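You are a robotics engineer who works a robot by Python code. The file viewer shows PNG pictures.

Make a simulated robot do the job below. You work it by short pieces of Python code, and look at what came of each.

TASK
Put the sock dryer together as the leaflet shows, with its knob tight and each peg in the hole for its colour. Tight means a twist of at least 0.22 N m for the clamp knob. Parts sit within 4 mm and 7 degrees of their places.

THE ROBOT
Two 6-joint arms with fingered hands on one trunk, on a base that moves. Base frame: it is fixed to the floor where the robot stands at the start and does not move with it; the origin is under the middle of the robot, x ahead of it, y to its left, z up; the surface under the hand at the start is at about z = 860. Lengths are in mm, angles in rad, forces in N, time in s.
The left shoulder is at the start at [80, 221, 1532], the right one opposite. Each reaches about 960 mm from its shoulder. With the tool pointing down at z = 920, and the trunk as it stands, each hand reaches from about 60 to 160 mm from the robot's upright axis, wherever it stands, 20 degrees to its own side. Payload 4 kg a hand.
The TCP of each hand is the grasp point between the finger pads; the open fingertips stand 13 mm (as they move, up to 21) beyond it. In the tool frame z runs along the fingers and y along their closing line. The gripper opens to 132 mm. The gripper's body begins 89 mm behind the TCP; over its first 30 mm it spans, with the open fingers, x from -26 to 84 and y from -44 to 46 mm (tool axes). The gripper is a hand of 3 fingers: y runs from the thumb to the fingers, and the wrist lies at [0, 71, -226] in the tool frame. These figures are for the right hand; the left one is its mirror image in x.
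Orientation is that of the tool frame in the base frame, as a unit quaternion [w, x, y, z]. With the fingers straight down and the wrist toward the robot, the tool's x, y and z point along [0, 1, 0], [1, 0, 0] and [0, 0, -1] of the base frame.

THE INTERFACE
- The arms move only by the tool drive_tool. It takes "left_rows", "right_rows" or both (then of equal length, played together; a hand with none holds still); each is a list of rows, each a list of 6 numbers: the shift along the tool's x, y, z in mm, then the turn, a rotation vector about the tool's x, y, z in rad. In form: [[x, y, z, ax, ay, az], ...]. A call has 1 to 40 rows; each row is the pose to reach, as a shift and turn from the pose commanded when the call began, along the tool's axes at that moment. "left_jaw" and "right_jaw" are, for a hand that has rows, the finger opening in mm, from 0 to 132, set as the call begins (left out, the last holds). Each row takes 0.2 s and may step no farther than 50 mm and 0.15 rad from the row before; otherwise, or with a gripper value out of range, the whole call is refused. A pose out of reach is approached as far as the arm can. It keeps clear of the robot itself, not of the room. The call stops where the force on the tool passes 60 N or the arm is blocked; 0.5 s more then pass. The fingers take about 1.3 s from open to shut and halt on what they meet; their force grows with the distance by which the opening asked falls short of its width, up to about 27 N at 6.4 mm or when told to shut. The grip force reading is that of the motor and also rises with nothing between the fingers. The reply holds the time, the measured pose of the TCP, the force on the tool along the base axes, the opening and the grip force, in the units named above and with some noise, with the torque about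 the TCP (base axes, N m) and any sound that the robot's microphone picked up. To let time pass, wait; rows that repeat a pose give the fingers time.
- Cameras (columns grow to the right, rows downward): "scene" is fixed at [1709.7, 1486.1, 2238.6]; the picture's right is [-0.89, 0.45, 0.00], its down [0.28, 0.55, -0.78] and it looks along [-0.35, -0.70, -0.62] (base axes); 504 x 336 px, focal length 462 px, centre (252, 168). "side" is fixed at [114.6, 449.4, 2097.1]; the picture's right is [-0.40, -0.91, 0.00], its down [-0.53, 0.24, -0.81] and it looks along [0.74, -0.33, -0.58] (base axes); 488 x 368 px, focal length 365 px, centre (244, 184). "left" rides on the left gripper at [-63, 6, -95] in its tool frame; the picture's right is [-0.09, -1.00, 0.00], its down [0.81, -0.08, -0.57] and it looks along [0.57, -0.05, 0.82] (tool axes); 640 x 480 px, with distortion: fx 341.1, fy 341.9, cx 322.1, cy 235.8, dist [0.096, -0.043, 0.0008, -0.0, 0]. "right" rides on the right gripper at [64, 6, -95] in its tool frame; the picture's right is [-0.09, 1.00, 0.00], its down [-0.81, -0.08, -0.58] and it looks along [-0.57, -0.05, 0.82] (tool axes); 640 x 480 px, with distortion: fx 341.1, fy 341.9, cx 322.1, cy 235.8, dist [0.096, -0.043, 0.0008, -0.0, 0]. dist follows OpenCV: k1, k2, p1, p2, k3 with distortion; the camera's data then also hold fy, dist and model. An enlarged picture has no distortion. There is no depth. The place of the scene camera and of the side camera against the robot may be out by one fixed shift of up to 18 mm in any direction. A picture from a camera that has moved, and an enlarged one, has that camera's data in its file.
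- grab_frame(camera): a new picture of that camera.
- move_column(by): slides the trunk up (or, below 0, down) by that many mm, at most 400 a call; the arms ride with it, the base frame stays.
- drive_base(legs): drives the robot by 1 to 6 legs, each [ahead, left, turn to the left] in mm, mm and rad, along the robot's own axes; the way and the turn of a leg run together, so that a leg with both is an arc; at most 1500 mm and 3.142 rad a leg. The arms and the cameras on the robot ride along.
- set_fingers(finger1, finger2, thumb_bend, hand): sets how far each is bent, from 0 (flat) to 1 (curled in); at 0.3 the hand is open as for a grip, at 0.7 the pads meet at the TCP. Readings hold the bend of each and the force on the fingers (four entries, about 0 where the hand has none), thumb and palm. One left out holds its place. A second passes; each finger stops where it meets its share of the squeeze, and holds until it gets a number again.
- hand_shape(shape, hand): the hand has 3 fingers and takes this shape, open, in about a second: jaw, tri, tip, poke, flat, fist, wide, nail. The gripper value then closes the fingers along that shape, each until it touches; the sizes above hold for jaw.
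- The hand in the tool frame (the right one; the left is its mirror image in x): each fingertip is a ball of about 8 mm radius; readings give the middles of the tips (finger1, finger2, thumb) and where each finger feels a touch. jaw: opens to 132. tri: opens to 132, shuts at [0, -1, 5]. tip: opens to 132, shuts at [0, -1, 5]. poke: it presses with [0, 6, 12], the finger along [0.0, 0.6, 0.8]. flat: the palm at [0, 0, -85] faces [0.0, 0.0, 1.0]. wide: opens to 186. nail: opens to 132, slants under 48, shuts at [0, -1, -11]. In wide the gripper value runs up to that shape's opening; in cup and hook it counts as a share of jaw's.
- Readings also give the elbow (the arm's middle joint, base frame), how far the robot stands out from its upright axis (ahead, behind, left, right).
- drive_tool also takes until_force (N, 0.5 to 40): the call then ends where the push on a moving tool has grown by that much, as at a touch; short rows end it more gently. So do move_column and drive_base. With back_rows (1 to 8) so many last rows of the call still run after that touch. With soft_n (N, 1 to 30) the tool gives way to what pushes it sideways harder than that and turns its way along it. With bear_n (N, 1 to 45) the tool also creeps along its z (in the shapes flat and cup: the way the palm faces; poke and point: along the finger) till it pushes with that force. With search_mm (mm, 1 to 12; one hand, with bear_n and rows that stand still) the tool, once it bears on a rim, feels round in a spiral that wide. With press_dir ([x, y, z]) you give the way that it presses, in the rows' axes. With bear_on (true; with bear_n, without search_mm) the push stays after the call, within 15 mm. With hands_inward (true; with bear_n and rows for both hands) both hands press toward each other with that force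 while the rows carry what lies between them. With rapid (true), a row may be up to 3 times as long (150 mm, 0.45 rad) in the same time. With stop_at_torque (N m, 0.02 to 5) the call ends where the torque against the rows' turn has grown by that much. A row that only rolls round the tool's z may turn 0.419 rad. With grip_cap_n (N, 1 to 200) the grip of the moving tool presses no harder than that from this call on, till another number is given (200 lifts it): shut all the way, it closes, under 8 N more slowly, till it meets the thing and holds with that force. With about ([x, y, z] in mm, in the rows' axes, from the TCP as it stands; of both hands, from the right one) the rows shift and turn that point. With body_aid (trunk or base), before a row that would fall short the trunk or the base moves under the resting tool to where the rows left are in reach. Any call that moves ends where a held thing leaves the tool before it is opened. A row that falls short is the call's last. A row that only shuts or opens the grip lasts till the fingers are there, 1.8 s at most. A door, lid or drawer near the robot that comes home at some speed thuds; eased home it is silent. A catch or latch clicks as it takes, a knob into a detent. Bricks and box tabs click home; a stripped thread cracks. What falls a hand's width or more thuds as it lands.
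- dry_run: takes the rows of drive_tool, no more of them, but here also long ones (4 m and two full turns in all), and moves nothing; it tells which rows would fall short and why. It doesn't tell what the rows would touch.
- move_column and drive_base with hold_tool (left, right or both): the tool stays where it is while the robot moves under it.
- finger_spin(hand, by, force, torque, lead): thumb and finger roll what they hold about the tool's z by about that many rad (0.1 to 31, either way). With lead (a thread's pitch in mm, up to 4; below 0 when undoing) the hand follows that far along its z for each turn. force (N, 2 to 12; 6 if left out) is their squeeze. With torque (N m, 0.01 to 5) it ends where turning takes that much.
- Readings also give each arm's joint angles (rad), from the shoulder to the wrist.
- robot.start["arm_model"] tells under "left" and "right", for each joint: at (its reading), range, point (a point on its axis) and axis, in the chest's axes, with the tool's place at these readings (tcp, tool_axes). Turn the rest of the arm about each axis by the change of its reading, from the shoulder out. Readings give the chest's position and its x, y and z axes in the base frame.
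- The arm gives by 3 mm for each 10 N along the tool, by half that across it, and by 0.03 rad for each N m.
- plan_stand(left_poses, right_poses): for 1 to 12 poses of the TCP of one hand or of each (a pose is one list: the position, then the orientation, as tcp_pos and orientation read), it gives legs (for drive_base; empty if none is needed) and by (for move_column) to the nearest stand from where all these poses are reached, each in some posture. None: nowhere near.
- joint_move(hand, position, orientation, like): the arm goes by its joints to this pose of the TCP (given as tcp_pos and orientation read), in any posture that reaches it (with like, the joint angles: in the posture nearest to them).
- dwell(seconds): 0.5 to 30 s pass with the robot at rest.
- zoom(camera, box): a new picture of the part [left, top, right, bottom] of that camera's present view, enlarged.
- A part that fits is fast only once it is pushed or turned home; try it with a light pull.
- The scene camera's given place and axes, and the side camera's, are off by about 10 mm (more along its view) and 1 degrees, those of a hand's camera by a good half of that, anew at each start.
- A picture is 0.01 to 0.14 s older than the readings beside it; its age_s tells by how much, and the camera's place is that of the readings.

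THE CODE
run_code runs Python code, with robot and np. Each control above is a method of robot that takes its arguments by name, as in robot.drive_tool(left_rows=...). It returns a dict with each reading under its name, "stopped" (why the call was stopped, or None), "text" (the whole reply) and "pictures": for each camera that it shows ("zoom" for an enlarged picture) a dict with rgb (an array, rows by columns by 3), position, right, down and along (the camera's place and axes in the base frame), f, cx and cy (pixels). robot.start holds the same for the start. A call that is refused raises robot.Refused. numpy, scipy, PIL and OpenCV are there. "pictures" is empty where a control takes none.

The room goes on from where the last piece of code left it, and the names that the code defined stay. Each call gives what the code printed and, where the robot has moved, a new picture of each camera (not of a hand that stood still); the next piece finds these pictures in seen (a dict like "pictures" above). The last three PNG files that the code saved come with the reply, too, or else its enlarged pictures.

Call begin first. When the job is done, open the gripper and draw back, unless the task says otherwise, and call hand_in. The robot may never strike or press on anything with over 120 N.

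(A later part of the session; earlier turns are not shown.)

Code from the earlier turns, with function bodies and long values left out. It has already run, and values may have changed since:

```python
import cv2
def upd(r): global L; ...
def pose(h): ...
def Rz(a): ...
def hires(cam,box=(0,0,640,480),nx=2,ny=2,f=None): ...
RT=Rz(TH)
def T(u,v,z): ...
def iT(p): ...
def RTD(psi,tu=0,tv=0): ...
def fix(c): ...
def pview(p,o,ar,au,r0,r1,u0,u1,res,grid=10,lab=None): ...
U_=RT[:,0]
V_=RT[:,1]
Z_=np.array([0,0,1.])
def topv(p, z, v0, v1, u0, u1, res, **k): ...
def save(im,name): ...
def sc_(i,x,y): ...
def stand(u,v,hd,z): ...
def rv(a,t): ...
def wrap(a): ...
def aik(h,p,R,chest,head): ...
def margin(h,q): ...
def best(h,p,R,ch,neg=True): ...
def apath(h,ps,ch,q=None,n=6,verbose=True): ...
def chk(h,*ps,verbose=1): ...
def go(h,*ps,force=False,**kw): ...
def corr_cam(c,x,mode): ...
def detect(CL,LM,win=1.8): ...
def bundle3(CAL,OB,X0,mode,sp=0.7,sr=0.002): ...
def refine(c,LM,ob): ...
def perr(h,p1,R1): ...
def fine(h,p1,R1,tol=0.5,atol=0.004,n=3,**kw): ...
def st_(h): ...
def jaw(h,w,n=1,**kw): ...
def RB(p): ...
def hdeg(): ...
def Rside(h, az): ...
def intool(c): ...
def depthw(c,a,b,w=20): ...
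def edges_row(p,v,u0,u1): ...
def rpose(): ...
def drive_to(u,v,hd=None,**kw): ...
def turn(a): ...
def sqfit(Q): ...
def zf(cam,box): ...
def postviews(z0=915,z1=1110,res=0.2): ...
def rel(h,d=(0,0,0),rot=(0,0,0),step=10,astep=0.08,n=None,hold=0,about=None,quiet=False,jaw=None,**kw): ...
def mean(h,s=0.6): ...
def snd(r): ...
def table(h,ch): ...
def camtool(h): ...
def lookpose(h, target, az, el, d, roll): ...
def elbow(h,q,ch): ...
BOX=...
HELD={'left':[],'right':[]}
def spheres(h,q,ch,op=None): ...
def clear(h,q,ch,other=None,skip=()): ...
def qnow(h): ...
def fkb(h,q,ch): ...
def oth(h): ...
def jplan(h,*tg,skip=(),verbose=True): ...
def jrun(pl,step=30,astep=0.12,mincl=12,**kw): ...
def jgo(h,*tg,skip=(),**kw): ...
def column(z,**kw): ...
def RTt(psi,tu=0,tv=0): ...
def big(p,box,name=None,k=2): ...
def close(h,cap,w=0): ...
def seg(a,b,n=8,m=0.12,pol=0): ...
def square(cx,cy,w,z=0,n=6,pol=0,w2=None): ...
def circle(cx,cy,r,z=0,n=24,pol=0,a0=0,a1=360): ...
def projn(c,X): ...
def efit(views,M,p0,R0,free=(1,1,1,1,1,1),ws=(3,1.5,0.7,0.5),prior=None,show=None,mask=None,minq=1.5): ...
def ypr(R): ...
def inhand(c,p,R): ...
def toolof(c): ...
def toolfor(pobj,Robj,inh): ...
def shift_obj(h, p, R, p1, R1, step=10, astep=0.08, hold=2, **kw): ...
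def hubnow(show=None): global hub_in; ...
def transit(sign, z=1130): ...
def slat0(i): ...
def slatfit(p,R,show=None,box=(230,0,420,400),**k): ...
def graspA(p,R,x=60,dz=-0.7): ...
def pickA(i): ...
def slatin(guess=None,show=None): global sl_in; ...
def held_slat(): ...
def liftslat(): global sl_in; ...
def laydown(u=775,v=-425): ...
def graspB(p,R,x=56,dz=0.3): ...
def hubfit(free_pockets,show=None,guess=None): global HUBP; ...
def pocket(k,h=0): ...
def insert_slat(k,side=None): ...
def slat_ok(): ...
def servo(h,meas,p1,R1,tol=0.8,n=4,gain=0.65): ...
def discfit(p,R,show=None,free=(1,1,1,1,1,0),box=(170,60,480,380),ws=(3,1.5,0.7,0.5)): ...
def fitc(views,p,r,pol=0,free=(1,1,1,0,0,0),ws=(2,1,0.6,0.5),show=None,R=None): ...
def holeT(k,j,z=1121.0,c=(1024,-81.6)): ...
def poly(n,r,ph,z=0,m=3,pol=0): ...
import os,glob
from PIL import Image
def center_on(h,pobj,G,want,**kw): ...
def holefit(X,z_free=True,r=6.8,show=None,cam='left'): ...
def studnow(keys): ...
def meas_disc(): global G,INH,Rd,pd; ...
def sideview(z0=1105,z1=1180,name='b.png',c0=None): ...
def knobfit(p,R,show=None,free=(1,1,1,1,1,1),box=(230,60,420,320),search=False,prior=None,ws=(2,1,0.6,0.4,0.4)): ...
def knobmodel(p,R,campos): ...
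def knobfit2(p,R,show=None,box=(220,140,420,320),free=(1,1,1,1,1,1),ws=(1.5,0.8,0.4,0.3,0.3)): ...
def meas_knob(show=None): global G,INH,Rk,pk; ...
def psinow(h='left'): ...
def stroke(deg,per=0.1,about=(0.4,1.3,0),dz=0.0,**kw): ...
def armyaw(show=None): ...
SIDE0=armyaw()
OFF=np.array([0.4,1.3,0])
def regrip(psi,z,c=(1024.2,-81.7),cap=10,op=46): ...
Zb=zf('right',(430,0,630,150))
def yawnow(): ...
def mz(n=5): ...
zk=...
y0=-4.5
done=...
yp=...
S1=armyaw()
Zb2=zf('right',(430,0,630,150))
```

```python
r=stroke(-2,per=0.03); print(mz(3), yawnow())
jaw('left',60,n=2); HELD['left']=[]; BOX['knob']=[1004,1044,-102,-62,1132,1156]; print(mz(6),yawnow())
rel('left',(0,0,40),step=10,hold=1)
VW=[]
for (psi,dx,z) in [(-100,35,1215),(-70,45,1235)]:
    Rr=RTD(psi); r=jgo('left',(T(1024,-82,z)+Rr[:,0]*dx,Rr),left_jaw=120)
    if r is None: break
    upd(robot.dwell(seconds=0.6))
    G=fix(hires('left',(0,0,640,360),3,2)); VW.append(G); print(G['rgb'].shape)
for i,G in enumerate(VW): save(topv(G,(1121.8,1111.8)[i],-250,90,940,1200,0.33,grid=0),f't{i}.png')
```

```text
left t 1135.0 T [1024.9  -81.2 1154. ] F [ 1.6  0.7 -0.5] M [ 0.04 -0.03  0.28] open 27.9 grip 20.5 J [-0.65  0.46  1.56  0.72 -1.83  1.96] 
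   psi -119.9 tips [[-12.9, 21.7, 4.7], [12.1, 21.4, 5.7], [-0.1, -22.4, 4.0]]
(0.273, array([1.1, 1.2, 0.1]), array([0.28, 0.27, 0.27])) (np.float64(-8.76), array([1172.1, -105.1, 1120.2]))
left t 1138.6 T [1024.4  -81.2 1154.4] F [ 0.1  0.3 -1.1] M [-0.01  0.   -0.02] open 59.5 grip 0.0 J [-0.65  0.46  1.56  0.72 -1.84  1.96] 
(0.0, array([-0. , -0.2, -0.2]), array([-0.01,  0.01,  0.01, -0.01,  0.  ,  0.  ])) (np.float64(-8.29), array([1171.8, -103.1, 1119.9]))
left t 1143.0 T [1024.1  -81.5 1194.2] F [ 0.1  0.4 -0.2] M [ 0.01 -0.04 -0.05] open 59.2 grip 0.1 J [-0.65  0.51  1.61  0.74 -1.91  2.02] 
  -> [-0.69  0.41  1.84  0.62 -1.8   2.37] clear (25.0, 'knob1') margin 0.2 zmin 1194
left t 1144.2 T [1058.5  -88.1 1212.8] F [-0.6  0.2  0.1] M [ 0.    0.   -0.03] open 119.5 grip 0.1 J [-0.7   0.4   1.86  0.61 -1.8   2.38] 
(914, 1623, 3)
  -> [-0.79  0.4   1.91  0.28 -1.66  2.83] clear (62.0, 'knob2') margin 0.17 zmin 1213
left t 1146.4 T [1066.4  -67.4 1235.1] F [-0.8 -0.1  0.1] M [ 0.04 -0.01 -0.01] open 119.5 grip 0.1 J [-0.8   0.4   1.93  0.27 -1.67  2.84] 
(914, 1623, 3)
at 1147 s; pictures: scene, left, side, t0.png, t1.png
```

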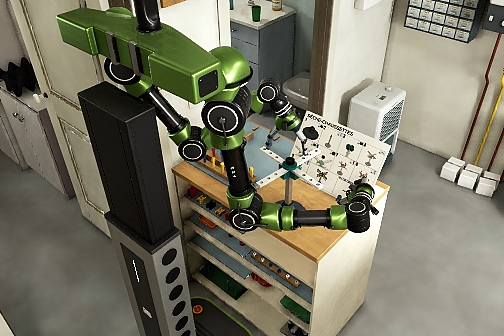

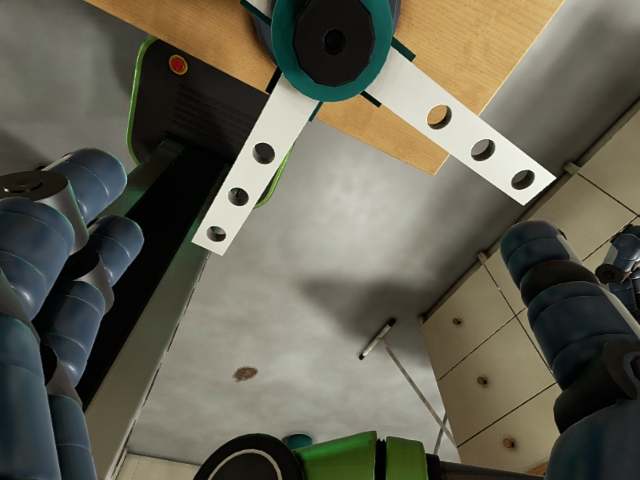

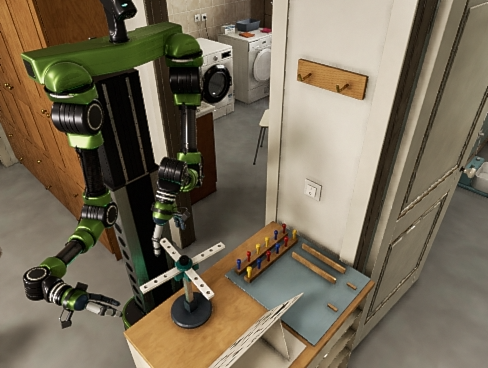

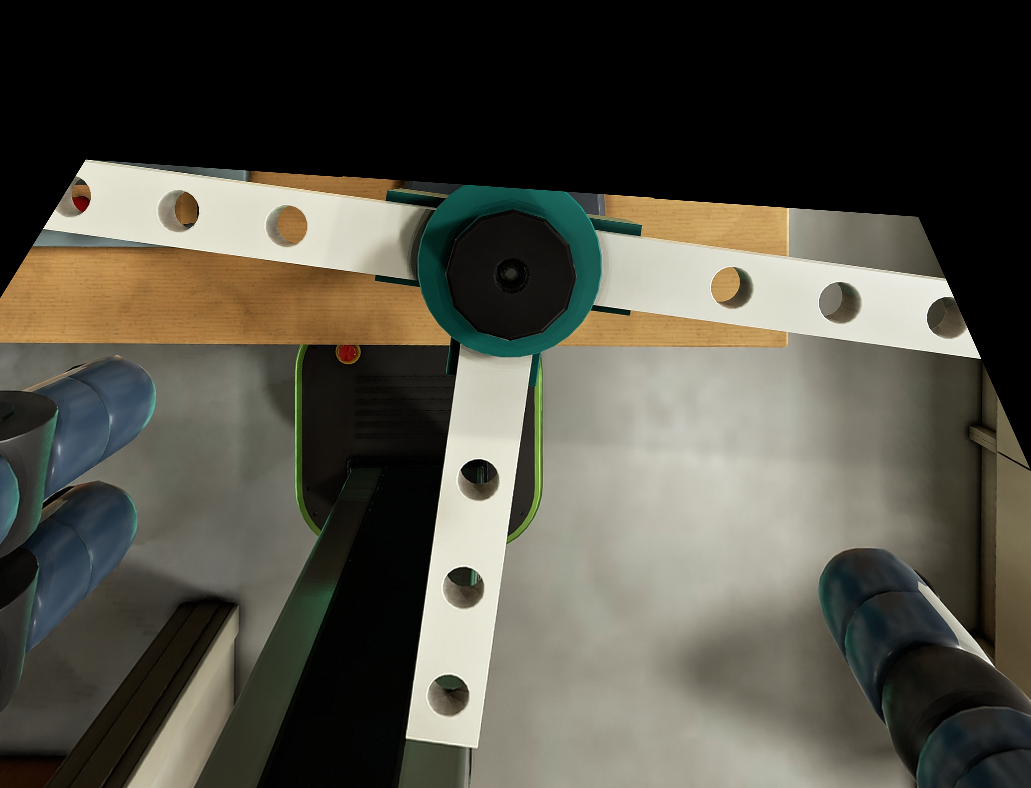

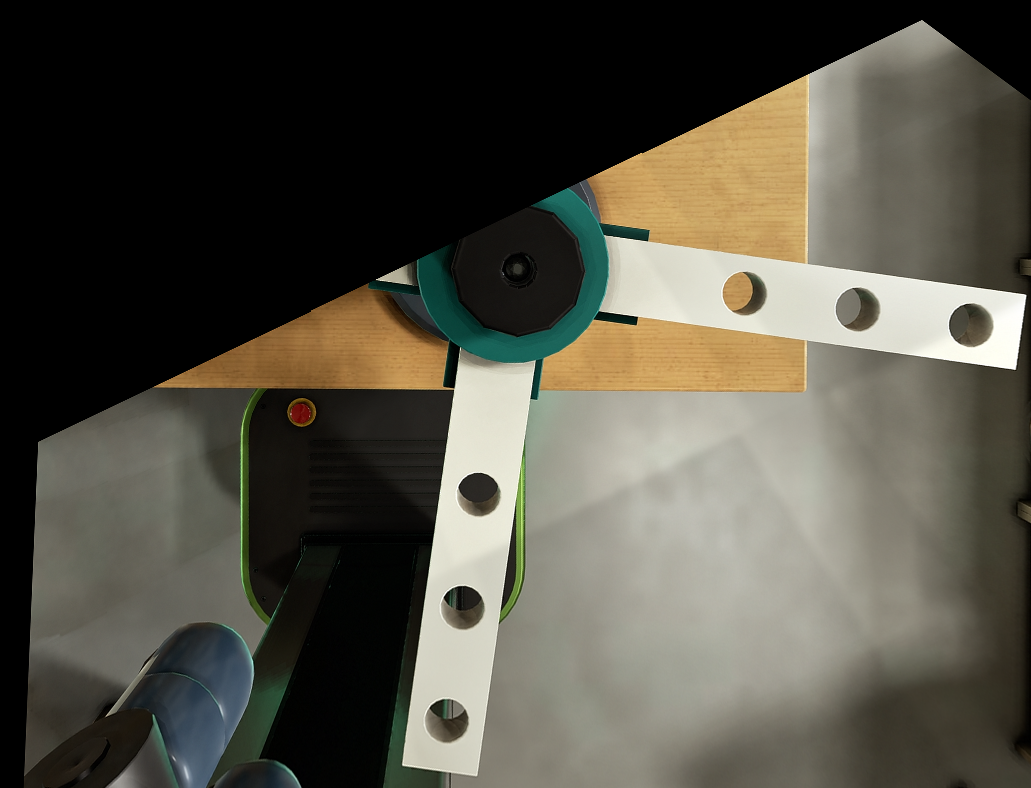

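```python
R62=RTD(-62); BOX.pop('knob')
r=jgo('left',(T(1024.2,-81.7,1190)-R62@OFF,R62),left_jaw=50)
upd(robot.dwell(seconds=0.6))
# knob facets
c=[]
Gk=zf('left',(250,80,400,230)); Gk['rgb']=(255*(Gk['rgb']/255.)**0.5).astype('u1')
for a in range(0,30,5):
    R_=RT@Rz(a); p_=T(1024.2,-81.7,1153.5); o=efit(Gk,knobmodel(p_,R_,Gk['position']),p_,R_,free=(1,1,1,0,0,1),ws=(2,1,0.5,0.4)); c.append((o[2]['inl'],len(c),o))
pk,Rk,q=max(c)[2]; efit(Gk,knobmodel(pk,Rk,Gk['position']),pk,Rk,free=(1,1,1,0,0,1),ws=(0.4,),show='k.png'); print(iT(pk),ypr(Rk),q)
```

```text
-> [-0.73  0.38  1.8   0.23 -1.51  2.85] clear (48.0, 'disc0') margin 0.15 zmin 1189
left t 1148.2 T [1024.8  -80.7 1188.7] F [ 0.   0.9 -0.4] M [-0.01  0.   -0.03] open 56.3 grip 8.0 J [-0.74  0.37  1.82  0.21 -1.52  2.86] 
[1025.32   -81.848 1153.888] [28.33  0.    0.  ] {'n': 52, 'N': 56, 'med': 0.038, 'inl': 50}
at 1149 s; pictures: scene, left, side, k.png
```

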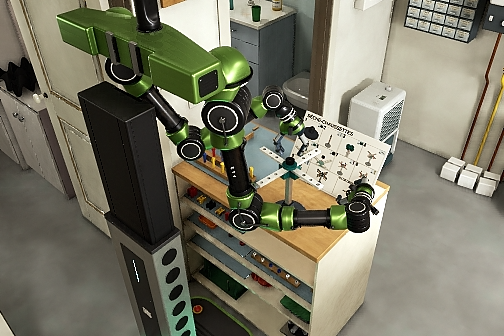

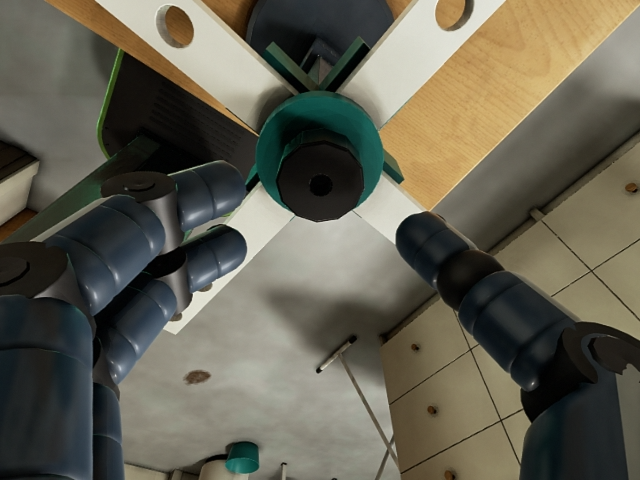

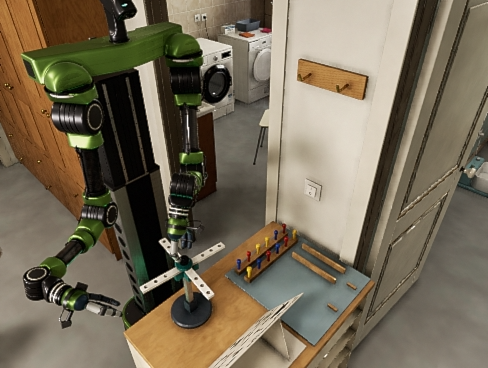

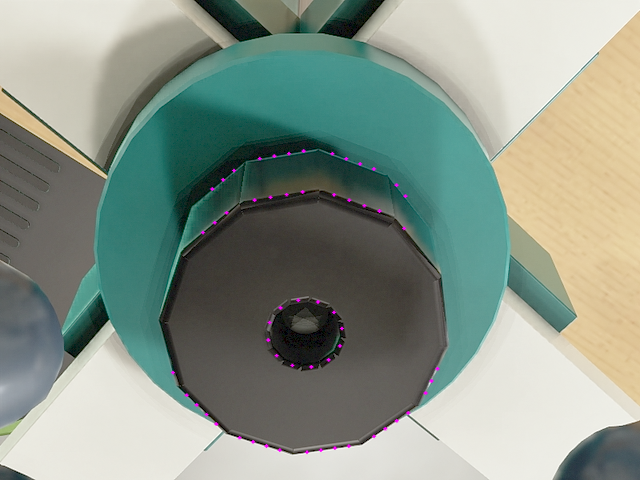

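```python
regrip(-76.7,1153.0,c=(1024.6,-81.7),cap=24,op=50); yp=yawnow()[0]; print(mz(3),yp)
for j in range(5):
    r=stroke(9,per=0.05); m=mz(4); y=yawnow(); print('   torque',m,'yaw',y)
    if r['stopped'] or m[0]>0.45 or y[0]<yp-2.5: break
    yp=y[0]
Zb2=zf('right',(430,0,630,150)); save(np.hstack([Zb['rgb'],Zb2['rgb']]),'b.png')
```

```text
left t 1152.9 T [1023.1  -79.6 1153. ] F [-0.  -0.6  0. ] M [-0.05  0.02 -0.02] open 27.6 grip 17.7 J [-0.7   0.35  1.73  0.39 -1.49  2.6 ] 
(0.027, array([-0.3,  0. , -0. ]), array([0.02, 0.03, 0.03])) -7.26
left t 1155.7 T [1022.5  -79.4 1152.9] F [ 2.  -0.1  0.5] M [-0.04 -0.01  0.39] open 27.5 grip 24.0 J [-0.69  0.37  1.7   0.48 -1.54  2.46] 
   psi -85.0 tips [[-12.3, 21.0, 4.7], [12.0, 22.2, 5.0], [0.2, -21.5, 2.8]]
   torque (0.345, array([ 2.3, -0.2,  0.2]), array([0.37, 0.33, 0.35, 0.33])) yaw (np.float64(-8.22), array([1171.9, -102.6, 1119.3]))
left t 1158.9 T [1023.   -78.8 1151.2] F [1.4 0.8 1.1] M [-0.01 -0.03  0.39] open 27.5 grip 24.4 J [-0.68  0.39  1.67  0.56 -1.61  2.33] 
   psi -93.7 tips [[-12.3, 21.0, 4.7], [12.0, 22.2, 5.0], [0.2, -21.5, 2.8]]
   torque (0.393, array([1.7, 1.2, 0. ]), array([0.38, 0.41, 0.35, 0.43])) yaw (np.float64(-8.53), array([1172.1, -104.6, 1119.2]))
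left t 1162.2 T [1023.1  -79.2 1151.3] F [ 2.  -0.7 -0.3] M [-0.03  0.03  0.43] open 27.5 grip 24.4 J [-0.67  0.41  1.63  0.62 -1.68  2.19] 
   psi -102.8 tips [[-12.3, 21.0, 4.7], [12.0, 22.2, 5.0], [0.2, -21.5, 2.8]]
   torque (0.427, array([ 2.7, -0.9,  0.1]), array([0.44, 0.4 , 0.43, 0.44])) yaw (np.float64(-8.85), array([1170.9, -105.6, 1119.2]))
left t 1165.6 T [1024.3  -79.7 1152.2] F [ 3.   0.2 -1.4] M [-0.02 -0.01  0.44] open 27.0 grip 24.2 J [-0.66  0.44  1.6   0.68 -1.75  2.07] 
   psi -111.8 tips [[-12.3, 21.0, 4.7], [12.5, 21.1, 5.3], [0.1, -21.3, 4.6]]
   torque (0.43, array([ 2.7,  0. , -0.7]), array([0.42, 0.46, 0.39, 0.45])) yaw (np.float64(-8.62), array([1171.9, -104.5, 1120.4]))
left t 1169.0 T [1024.4  -80.  1152.2] F [ 3.4 -0.8 -0.3] M [ 0.02 -0.04  0.55] open 27.0 grip 23.8 J [-0.65  0.47  1.55  0.72 -1.83  1.95] 
   psi -120.5 tips [[-12.3, 21.0, 4.7], [12.5, 21.1, 5.3], [-0.1, -21.8, 3.6]]
   torque (0.57, array([ 3.9, -0.3, -0.2]), array([0.54, 0.61, 0.58, 0.55])) yaw (np.float64(-8.77), array([1171.7, -104.4, 1120. ]))
at 1171 s; pictures: scene, left, side, b.png
```

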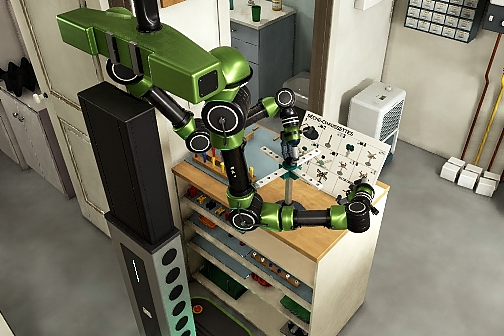

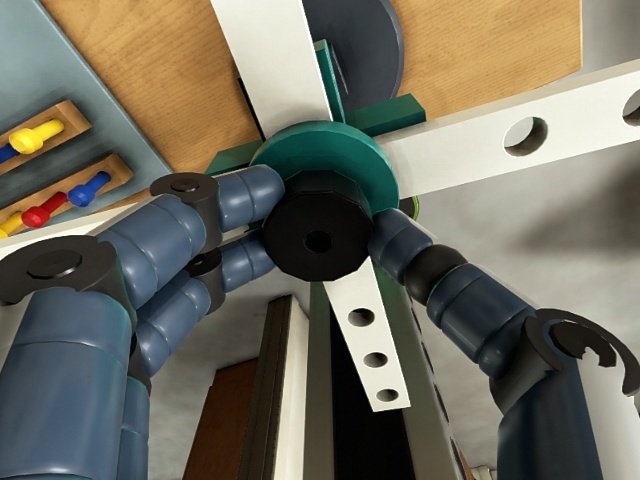

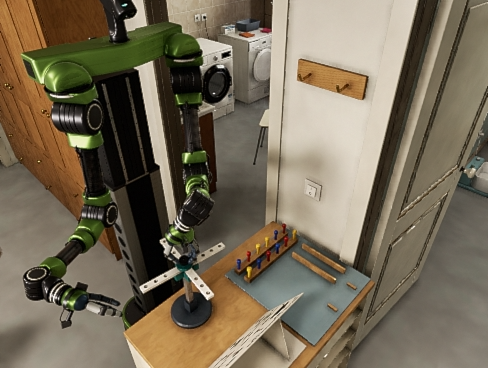

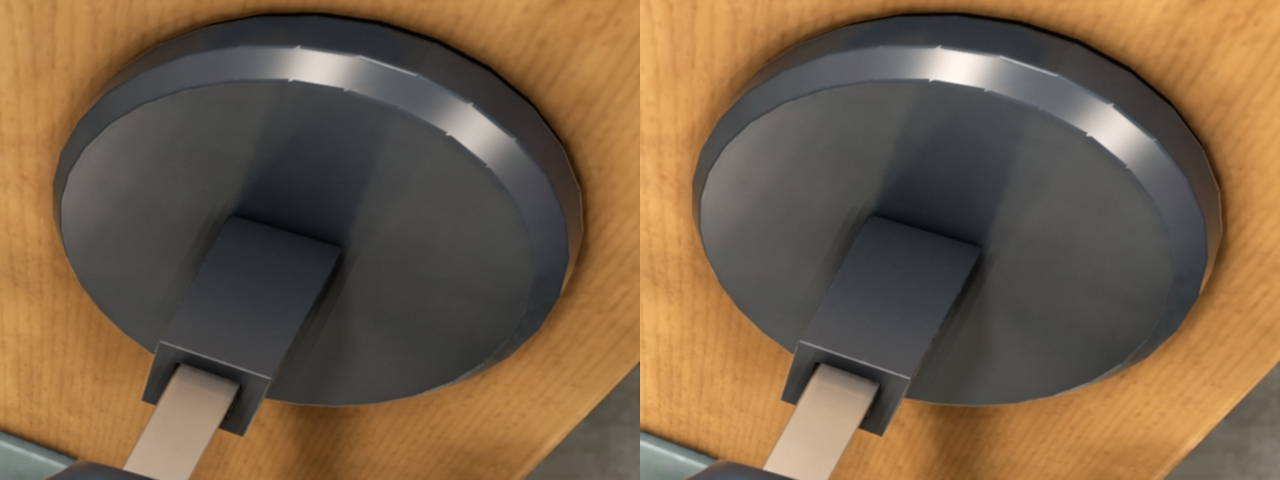

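```python
fs=sorted(glob.glob('pics/*'),key=os.path.getmtime); print(len(fs),fs[-12:])
pt,Rt=pose('left'); pk,Rk,G=knobfit2(T(1024.2,-81.7,1153.7),RT@Rz(28.3-38),show='k.png',free=(1,1,1,0,0,1),ws=(3,2,1,0.5,0.3)); print('psi',psinow())
NOW=sideview(1095,1165,name='b.png')
```

```text
2310 ['pics/1487_left.png', 'pics/1054_side.png', 'pics/1060_left.json', 'pics/1166_zoom.png', 'pics/1396_zoom.png', 'pics/1578_zoom.png', 'pics/719_right.png', 'pics/1297_left.json', 'pics/793_scene.json', 'pics/564_zoom.json', 'pics/123_zoom.png', 'pics/671_scene.png']
knob [1025.18  -82.28 1153.06] [-8.71  0.    0.  ] {'n': 48, 'N': 56, 'med': 0.044, 'inl': 46} in hand [ 1.27  1.97 -2.48] [-0.  -0.1]
psi -120.60413559792597
at 1171 s; pictures: k.png, b.png
```

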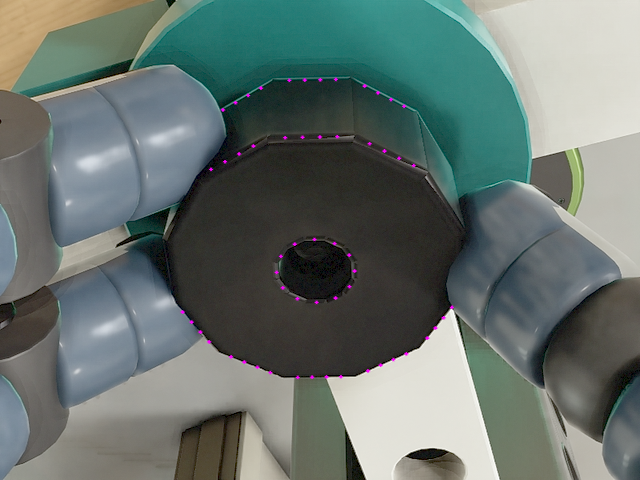

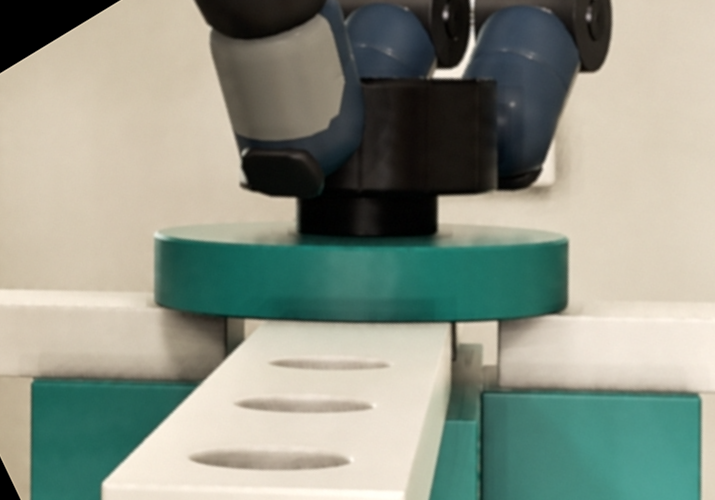

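```python
import json,re
zs=sorted(glob.glob('pics/*_zoom.json'),key=lambda s:int(re.findall(r'\d+',s)[0]))
j=json.load(open(zs[-1])); print(j)
pr=pose('right')[0]; LST=[]
for f in zs:
    j=json.load(open(f)); n=int(re.findall(r'\d+',f)[0])
    if n>900 and np.linalg.norm(np.array(j['position'])-pr)<160 and j['f']>1500 and j['f']<1750: LST.append((n,f,j))
print([(n,round(j['f'])) for n,f,j in LST])
```

```text
{'position': [877.7, 662.5, 1152.6], 'right': [0.8627, 0.0732, -0.5003], 'down': [0.5045, -0.0583, 0.8615], 'along': [0.0339, -0.9956, -0.0872], 'f': 1654.6, 'cx': -17.5, 'cy': -3.1, 'age_s': 0.022}
[(963, 1657), (970, 1657), (1027, 1659), (1032, 1659), (1036, 1659), (1047, 1660), (1059, 1660), (1062, 1657), (1081, 1657), (1099, 1657), (1124, 1657), (1142, 1657), (1162, 1657), (1295, 1655), (1414, 1655), (1508, 1655), (1648, 1655)]
at 1171 s; pictures: none, as the robot has not moved
```

```python
def loadz(n,f,j,cam='right'):
    c=dict(j); c.update(rgb=np.array(Image.open(f.replace('.json','.png')).convert('RGB')),cam=cam,pose=pose(cam))
    for k in ('position','right','down','along'): c[k]=np.array(c[k])
    return fix(c)
def edge(im,x0,x1,y0,y1):
    g=im[y0:y1,x0:x1].astype(float).mean(1); d=np.linalg.norm(np.diff(cv2.GaussianBlur(g,(1,5),0),axis=0),axis=1); k=int(d.argmax()); a,b=max(0,k-3),min(len(d),k+4); w=d[a:b]-d[a:b].min()
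    return y0+0.5+float((np.arange(a,b)*w).sum()/w.sum())
ims=[]
for n,f,j in LST[-4:]:
    c=loadz(n,f,j); im=pview(c,V_*-82,-U_,Z_,-1075,-975,1095,1165,0.14,grid=0); ims.append(im[40:420,20:710])
    E=dict(ktop=edge(im,450,470,65,90),kbot=edge(im,445,475,180,198),boss=edge(im,350,385,222,240),dbotL=edge(im,170,185,298,320),dbotR=edge(im,540,555,298,320),hubL=edge(im,45,100,372,398),hubR=edge(im,630,685,378,402),armL=edge(im,60,120,300,318))
    hub=(E['hubL']+E['hubR'])/2
    print(n,{k:round((hub-v)*0.14,2) for k,v in E.items()},round(hub*0.14,2))
save(np.vstack([np.hstack(ims[:2]),np.hstack(ims[2:])]),'a.png')
```

```text
1295 {'ktop': 43.36, 'kbot': 27.12, 'boss': 21.01, 'dbotL': 10.72, 'dbotR': 10.05, 'hubL': 0.59, 'hubR': -0.59, 'armL': 10.48} 53.48
1414 {'ktop': 42.66, 'kbot': 26.49, 'boss': 20.47, 'dbotL': 10.02, 'dbotR': 9.66, 'hubL': 0.53, 'hubR': -0.53, 'armL': 10.28} 53.55
1508 {'ktop': 42.39, 'kbot': 26.36, 'boss': 20.3, 'dbotL': 10.14, 'dbotR': 9.56, 'hubL': 0.74, 'hubR': -0.74, 'armL': 10.43} 53.34
1648 {'ktop': 42.62, 'kbot': 26.35, 'boss': 20.42, 'dbotL': 10.27, 'dbotR': 9.47, 'hubL': 0.96, 'hubR': -0.96, 'armL': 10.63} 53.57
at 1171 s; pictures: a.png
```

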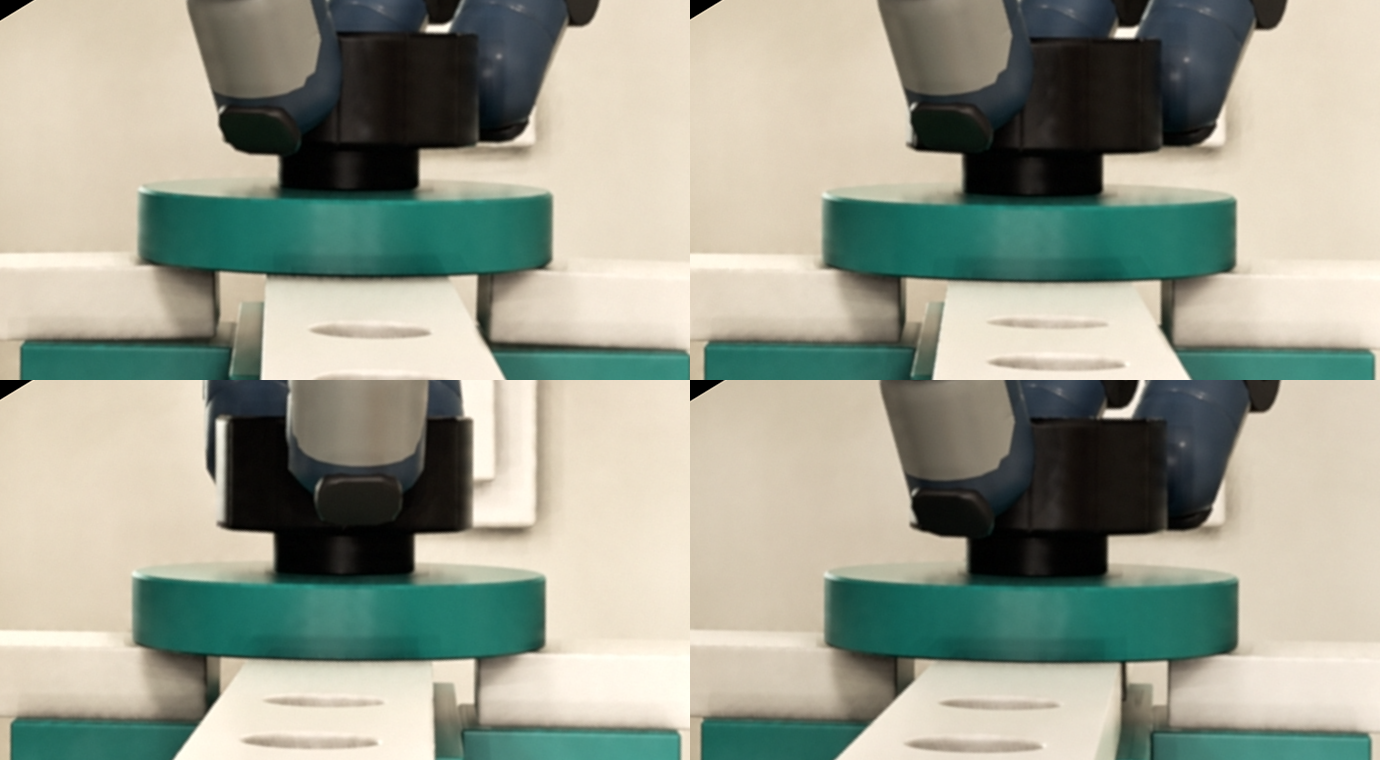

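```python
for j in range(10):
    r=stroke(-3 if j<3 else -2,per=0.03); m=mz(3); y=yawnow(); print('   torque',m,'yaw',y)
    if m[0]<-0.06 or y[0]>-1.3: break
```

```text
left t 1171.8 T [1024.   -79.9 1152.2] F [ 3.2 -0.2 -0.8] M [-0.05  0.01  0.37] open 26.9 grip 23.4 J [-0.65  0.46  1.56  0.72 -1.81  1.98] 
   psi -118.4 tips [[-12.3, 21.0, 4.7], [12.5, 21.1, 5.3], [-0.1, -21.8, 3.6]]
   torque (0.34, array([ 3.4, -0.5, -0.2]), array([0.34, 0.32, 0.36])) yaw (np.float64(-8.59), array([1172.2, -103.9, 1119.5]))
left t 1174.0 T [1022.5  -80.3 1151.8] F [1.2 0.7 0.2] M [-0.03 -0.03  0.15] open 26.9 grip 23.9 J [-0.65  0.45  1.57  0.7  -1.79  2.01] 
   psi -115.8 tips [[-12.3, 21.0, 4.7], [12.5, 21.1, 5.3], [-0.1, -21.8, 3.6]]
   torque (0.13, array([ 1.5, -0.2,  0. ]), array([0.15, 0.11, 0.13])) yaw (np.float64(-8.04), array([1169.8, -102.4, 1121.2]))
left t 1177.0 T [1023.9  -80.8 1153.7] F [ 0.3 -0.2  0.1] M [0.01 0.03 0.02] open 26.8 grip 23.7 J [-0.66  0.44  1.59  0.69 -1.77  2.06] 
   psi -112.7 tips [[-12.9, 19.8, 5.3], [12.5, 21.1, 5.3], [-0.1, -21.8, 3.6]]
   torque (-0.013, array([-0. ,  0.1, -0. ]), array([ 0.  , -0.02, -0.02])) yaw (np.float64(-6.84), array([1173. , -100.3, 1121.3]))
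left t 1179.3 T [1023.8  -80.8 1154.2] F [0.4 0.9 0.1] M [-0.01  0.02  0.01] open 26.8 grip 23.7 J [-0.65  0.44  1.6   0.68 -1.75  2.09] 
   psi -110.7 tips [[-12.9, 19.8, 5.3], [12.5, 21.1, 5.3], [-0.1, -21.8, 3.6]]
   torque (0.0, array([ 0.1, -0.1, -0. ]), array([ 0.01,  0.01, -0.02])) yaw (np.float64(-4.84), array([1172.6,  -95.6, 1122.9]))
left t 1181.5 T [1023.5  -80.5 1151.3] F [-0.6 -0.2 -0.6] M [ 0.    0.03 -0.04] open 26.8 grip 23.8 J [-0.66  0.43  1.61  0.67 -1.73  2.11] 
   psi -108.7 tips [[-12.9, 19.8, 5.3], [12.5, 21.1, 5.3], [-0.1, -21.8, 3.6]]
   torque (0.01, array([-0.1, -0.3, -0.2]), array([ 0.01,  0.03, -0.01])) yaw (np.float64(-7.98), array([1172.6,  -95.6, 1122.9]))
left t 1183.9 T [1023.4  -80.7 1151.5] F [ 0.7 -0.6 -1. ] M [-0.06  0.03 -0.11] open 26.8 grip 24.0 J [-0.66  0.42  1.62  0.66 -1.71  2.14] 
   psi -107.0 tips [[-12.9, 19.8, 5.3], [12.5, 21.1, 5.3], [-0.1, -21.8, 3.6]]
   torque (-0.09, array([ 0.5, -0.1, -0.4]), array([-0.04, -0.1 , -0.13])) yaw (np.float64(-8.21), array([1172.6,  -95.6, 1122.9]))
at 1185 s; pictures: scene, left, side, 1688_zoom.png, 1694_zoom.png, 1696_zoom.png
```

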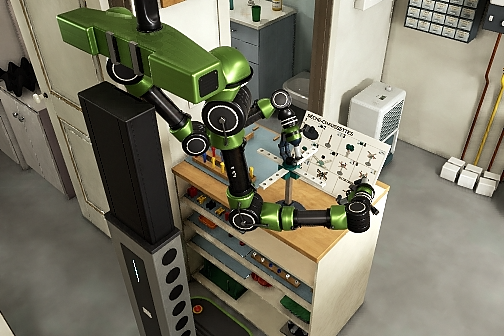

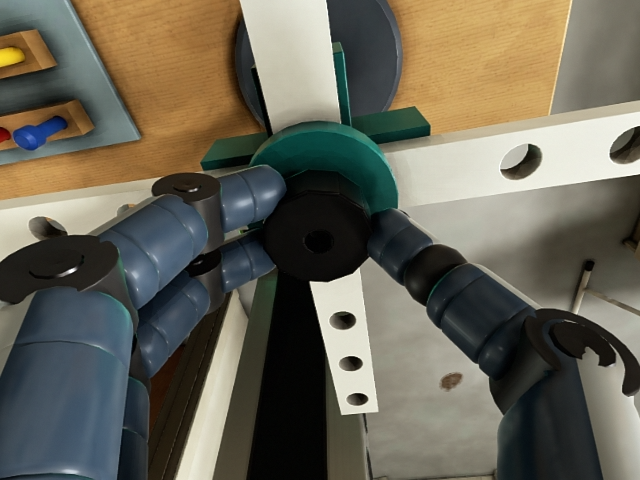

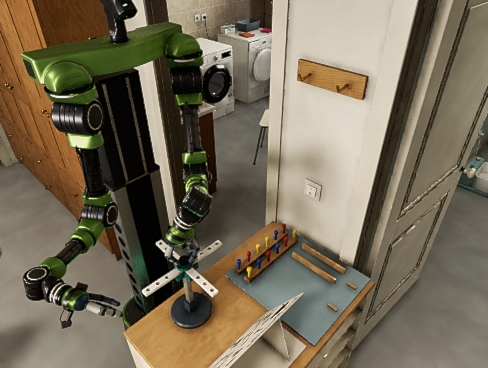

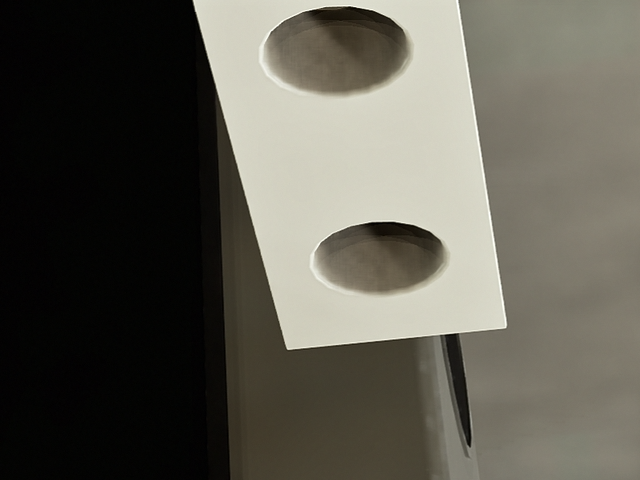

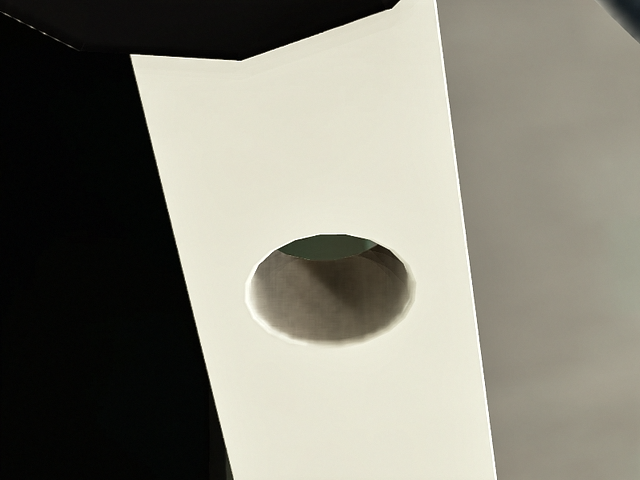

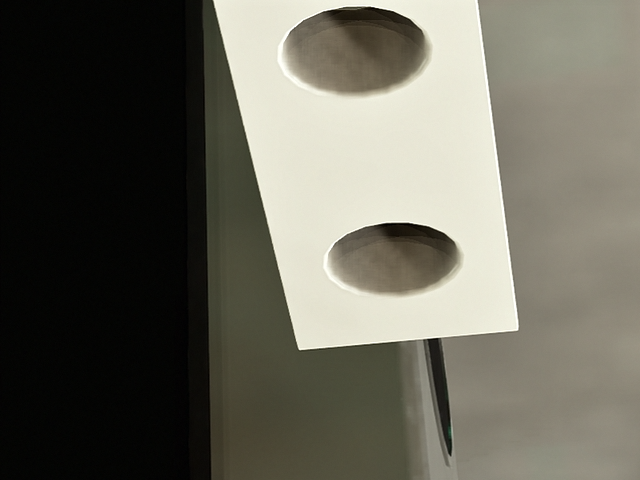

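```python
jaw('left',60,n=2); BOX['knob']=[1004,1044,-102,-62,1132,1156]
rel('left',(0,0,40),step=10,hold=1)
Rr=RTD(-85); r=jgo('left',(T(1024,-82,1225)+Rr[:,0]*15,Rr),left_jaw=125); upd(robot.dwell(seconds=0.6))
G=fix(hires('left',(0,0,640,360),3,2))
RH=(74.5,110.4,146.3)
def armM(k,holes=(0,1,2),edges=True,r=6.8):
    M=[circle(RH[j],0,r,n=16) for j in holes]
    if edges:
        x=np.arange(50,160,8.); 
        for s in (-12,12): M.append(np.c_[x,np.full(len(x),s),0*x,1+0*x,0*x,0*x,0*x])
    M=np.vstack(M); Q=Rz(90*k); M[:,:3]=M[:,:3]@Q.T; M[:,3:6]=M[:,3:6]@Q.T; return M
def crossfit(G,p,R,ks=(0,1,2,3),show=None,search=True,free=(1,1,1,1,1,1)):
    M=np.vstack([armM(k,edges=False) for k in ks])
    if search:
        c=[]
        for a in (-4,-2,0,2,4):
            for du in (-2,2):
                for dv in (-2,2):
                    o=efit(G,M,p+T(du,dv,0),R@Rz(a),free=(1,1,0,0,0,1),ws=(2.5,1.2)); c.append((o[2]['inl'],-o[2]['med'],len(c),o))
        p,R=max(c)[3][:2]
    p,R,q=efit(G,M,p,R,free=free,ws=(1.5,0.8,0.5,0.4),show=show); print('cross',iT(p).round(2),ypr(R),q); return p,R
CP,CR=crossfit(G,T(1024.3,-81.7,1121.5),RT@Rz(-2),ks=(0,1,3),show='t0.png')
```

```text
left t 1187.7 T [1024.5  -80.8 1154.4] F [-0.  -0.5  0. ] M [ 0.01 -0.05  0.02] open 59.2 grip 0.0 J [-0.66  0.42  1.62  0.66 -1.71  2.14] 
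left t 1189.3 T [1024.   -80.  1192.7] F [0.4 0.1 0. ] M [ 0.   -0.02  0.  ] open 59.2 grip 0.0 J [-0.66  0.46  1.68  0.67 -1.79  2.2 ] 
  -> [-0.7   0.43  1.83  0.48 -1.71  2.56] clear (24.0, 'knob1') margin 0.3 zmin 1192
left t 1190.4 T [1036.9  -78.9 1225.8] F [ 0.   1.2 -0.4] M [ 0.02 -0.01 -0.05] open 125.5 grip 0.0 J [-0.71  0.44  1.84  0.47 -1.72  2.57] 
cross [1024.56  -81.65 1121.36] [-2.45  0.06  0.13] {'n': 132, 'N': 144, 'med': 0.066, 'inl': 130}
at 1191 s; pictures: scene, left, side, t0.png
```

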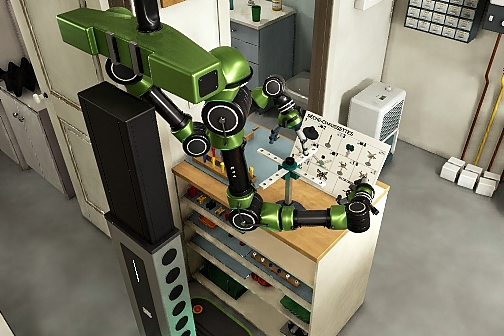

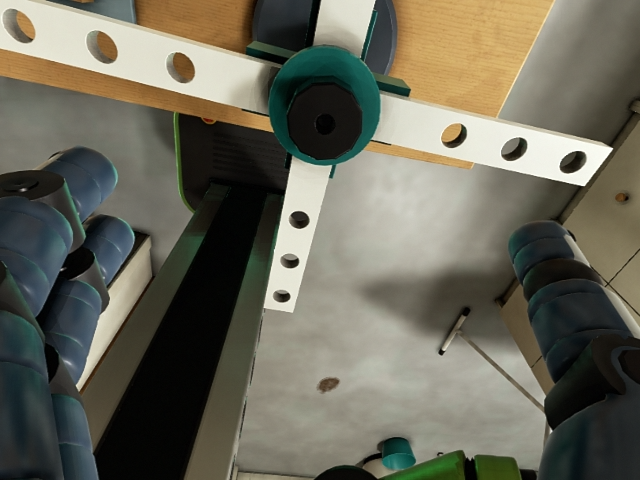

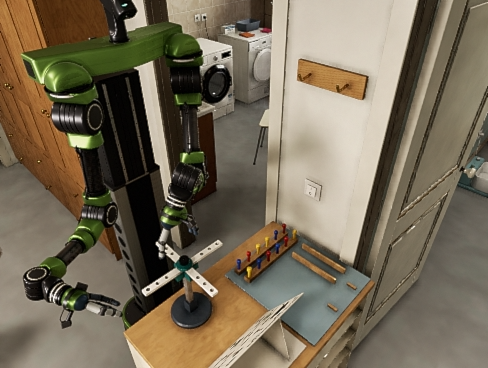

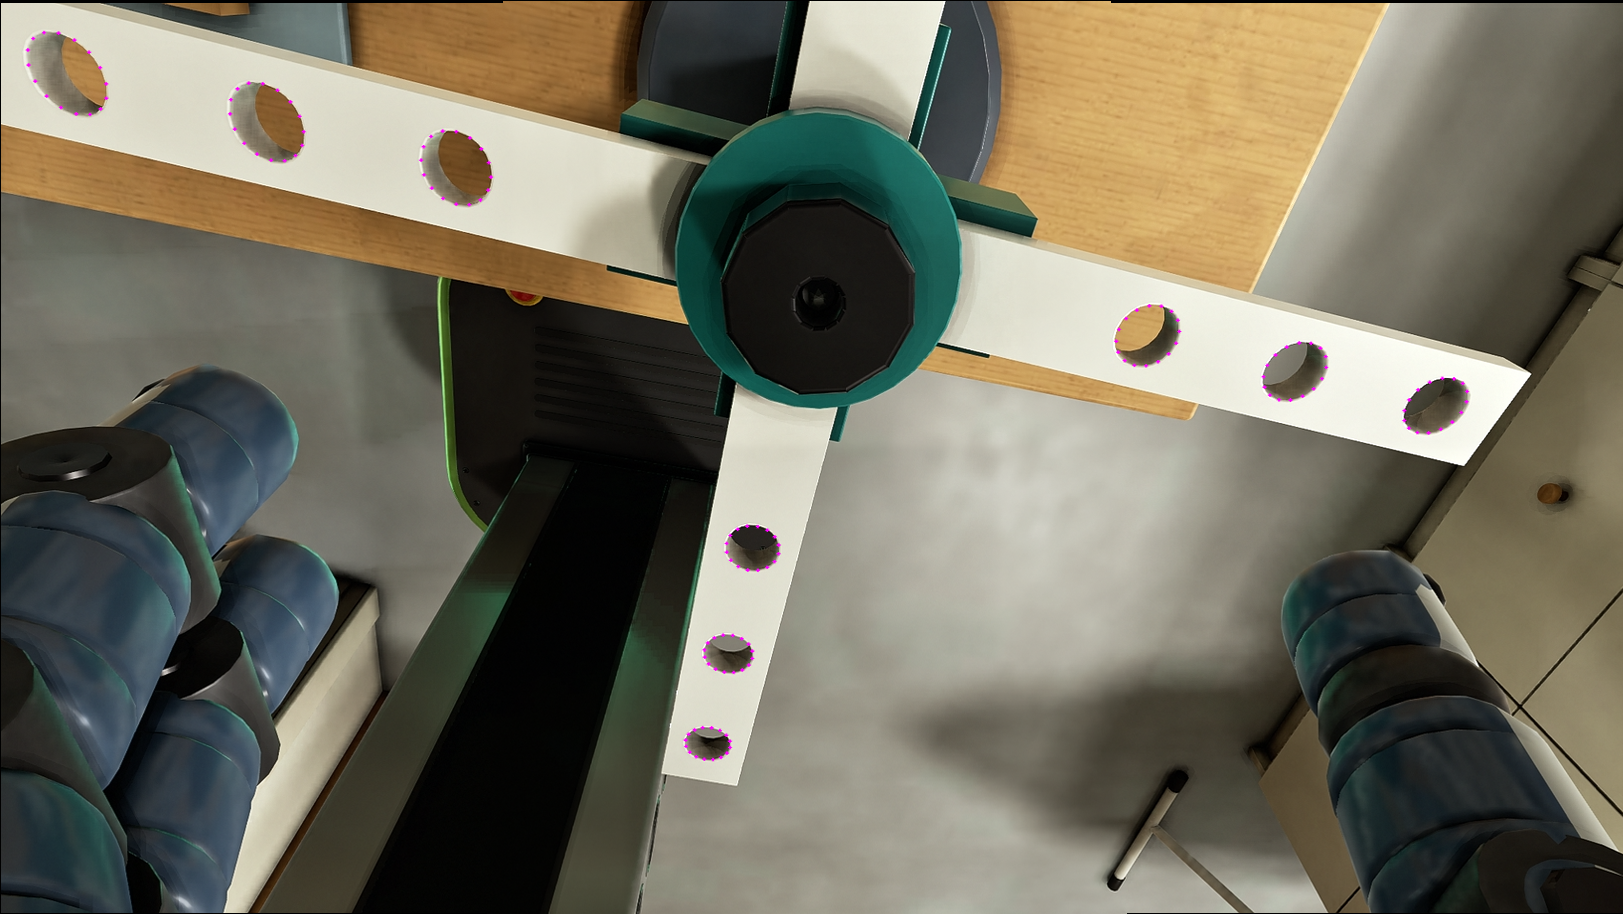

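```python
def hole(k,j,z=0): return CP+CR@Rz(90*k)@np.array([RH[j],0,z])
print(iT(hole(3,2)))
R90=RTD(-90); pp=T(980,-212,1121.5)
r=jgo('left',(pp+Z_*50-U_*8,R90),left_jaw=20)
fine('left',pp,R90,step=8,n=1); m0=mean('left') if False else upd(robot.dwell(seconds=1.0))['left_mean force']; print(iT(m0))
G=fix(hires('left',(160,100,640,480),2,2)); CP,CR=crossfit(G,CP,CR,ks=(0,3),show='t0.png',search=False,free=(1,1,1,0,0,1))
```

```text
[1018.314 -227.816 1121.701]
  -> [-0.38  0.35  1.78  0.66 -1.78  2.21] clear (23.0, 'knob2') margin 0.23 zmin 1171
left t 1192.8 T [ 975.5 -213.6 1171.2] F [-0.6 -1.8  0. ] M [-0.   -0.03 -0.02] open 24.1 grip 8.7 J [-0.39  0.34  1.81  0.66 -1.79  2.23] 
left t 1195.4 T [ 980.2 -211.5 1122.6] F [ 0.1 -0.3 -0.4] M [-0.    0.08  0.  ] open 20.6 grip 0.1 J [-0.4   0.28  1.74  0.64 -1.68  2.15] 
[ 0.008 -0.273 -0.18 ]
cross [1024.45  -81.31 1121.37] [-1.96  0.06  0.13] {'n': 24, 'N': 96, 'med': 0.065, 'inl': 20}
at 1196 s; pictures: scene, left, side, t0.png
```

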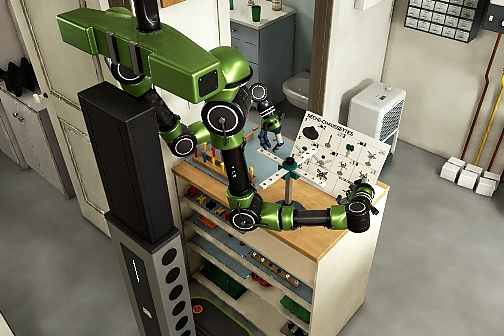

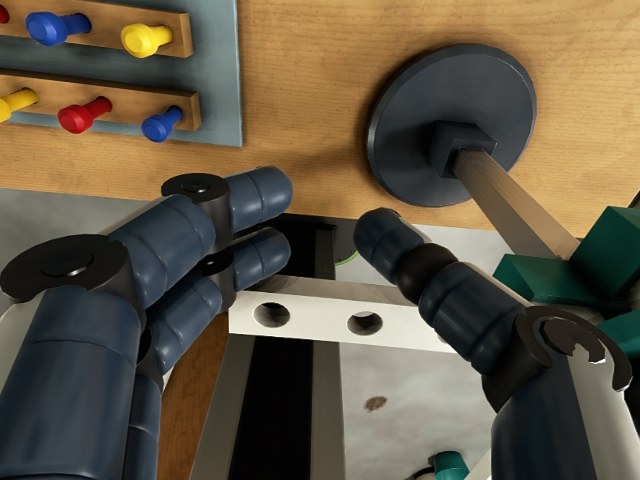

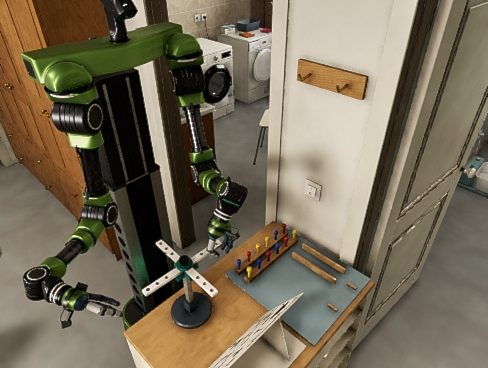

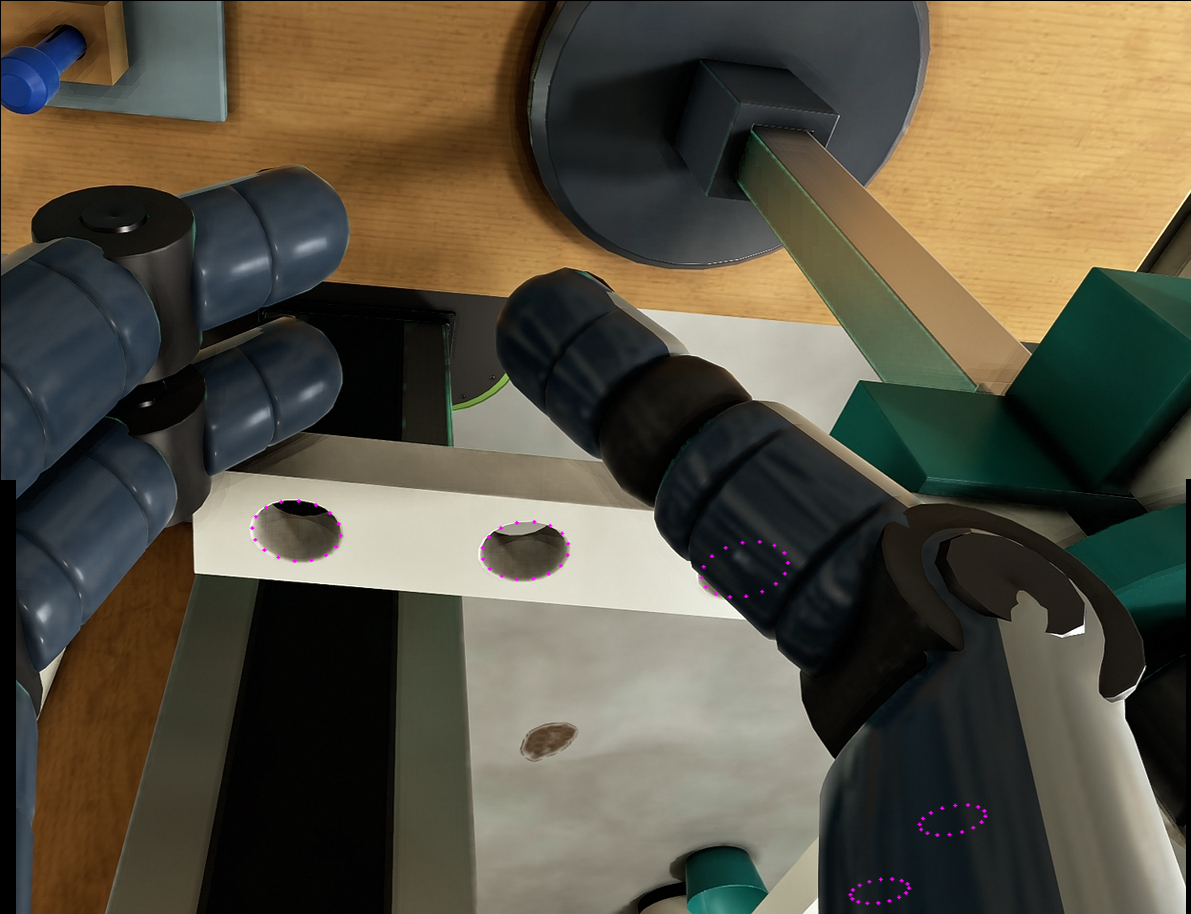

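```python
X=hole(3,2); x0=iT(X)[0]; rel('left',(4,0,0),step=2,hold=2)
for i in range(9):
    r=rel('left',(2,0,0),step=1,hold=2,quiet=True); f=iT(upd(robot.dwell(seconds=1.0))['left_mean force'])
    pp_,q,_=holefit(X,z_free=False)
    if q['inl']>=10: X=pp_
    print(iT(pose('left')[0]).round(1),f.round(2),iT(X).round(2),q['inl'])
    if f[0]<-2.2 or iT(X)[0]>x0+8.5: break
```

```text
left t 1197.3 T [ 983.  -212.2 1123. ] F [0.  0.3 0.4] M [-0.02 -0.   -0.01] open 20.6 grip 0.0 J [-0.4   0.27  1.76  0.64 -1.68  2.15] 
[ 984.9 -210.8 1122.5] [0.1  0.   0.08] [1017.42 -228.23 1121.71] 20
[ 987.3 -211.3 1122.1] [-0.04  0.12 -0.06] [1019.72 -228.11 1121.71] 16
[ 990.1 -209.7 1122.9] [-1.6  -0.41 -0.88] [1021.15 -227.77 1121.71] 21
[ 991.2 -210.5 1123.4] [-2.73 -0.69  0.06] [1022.23 -228.33 1121.71] 21
at 1206 s; pictures: scene, left, side, 1726_zoom.png, 1730_zoom.png, 1734_zoom.png
```

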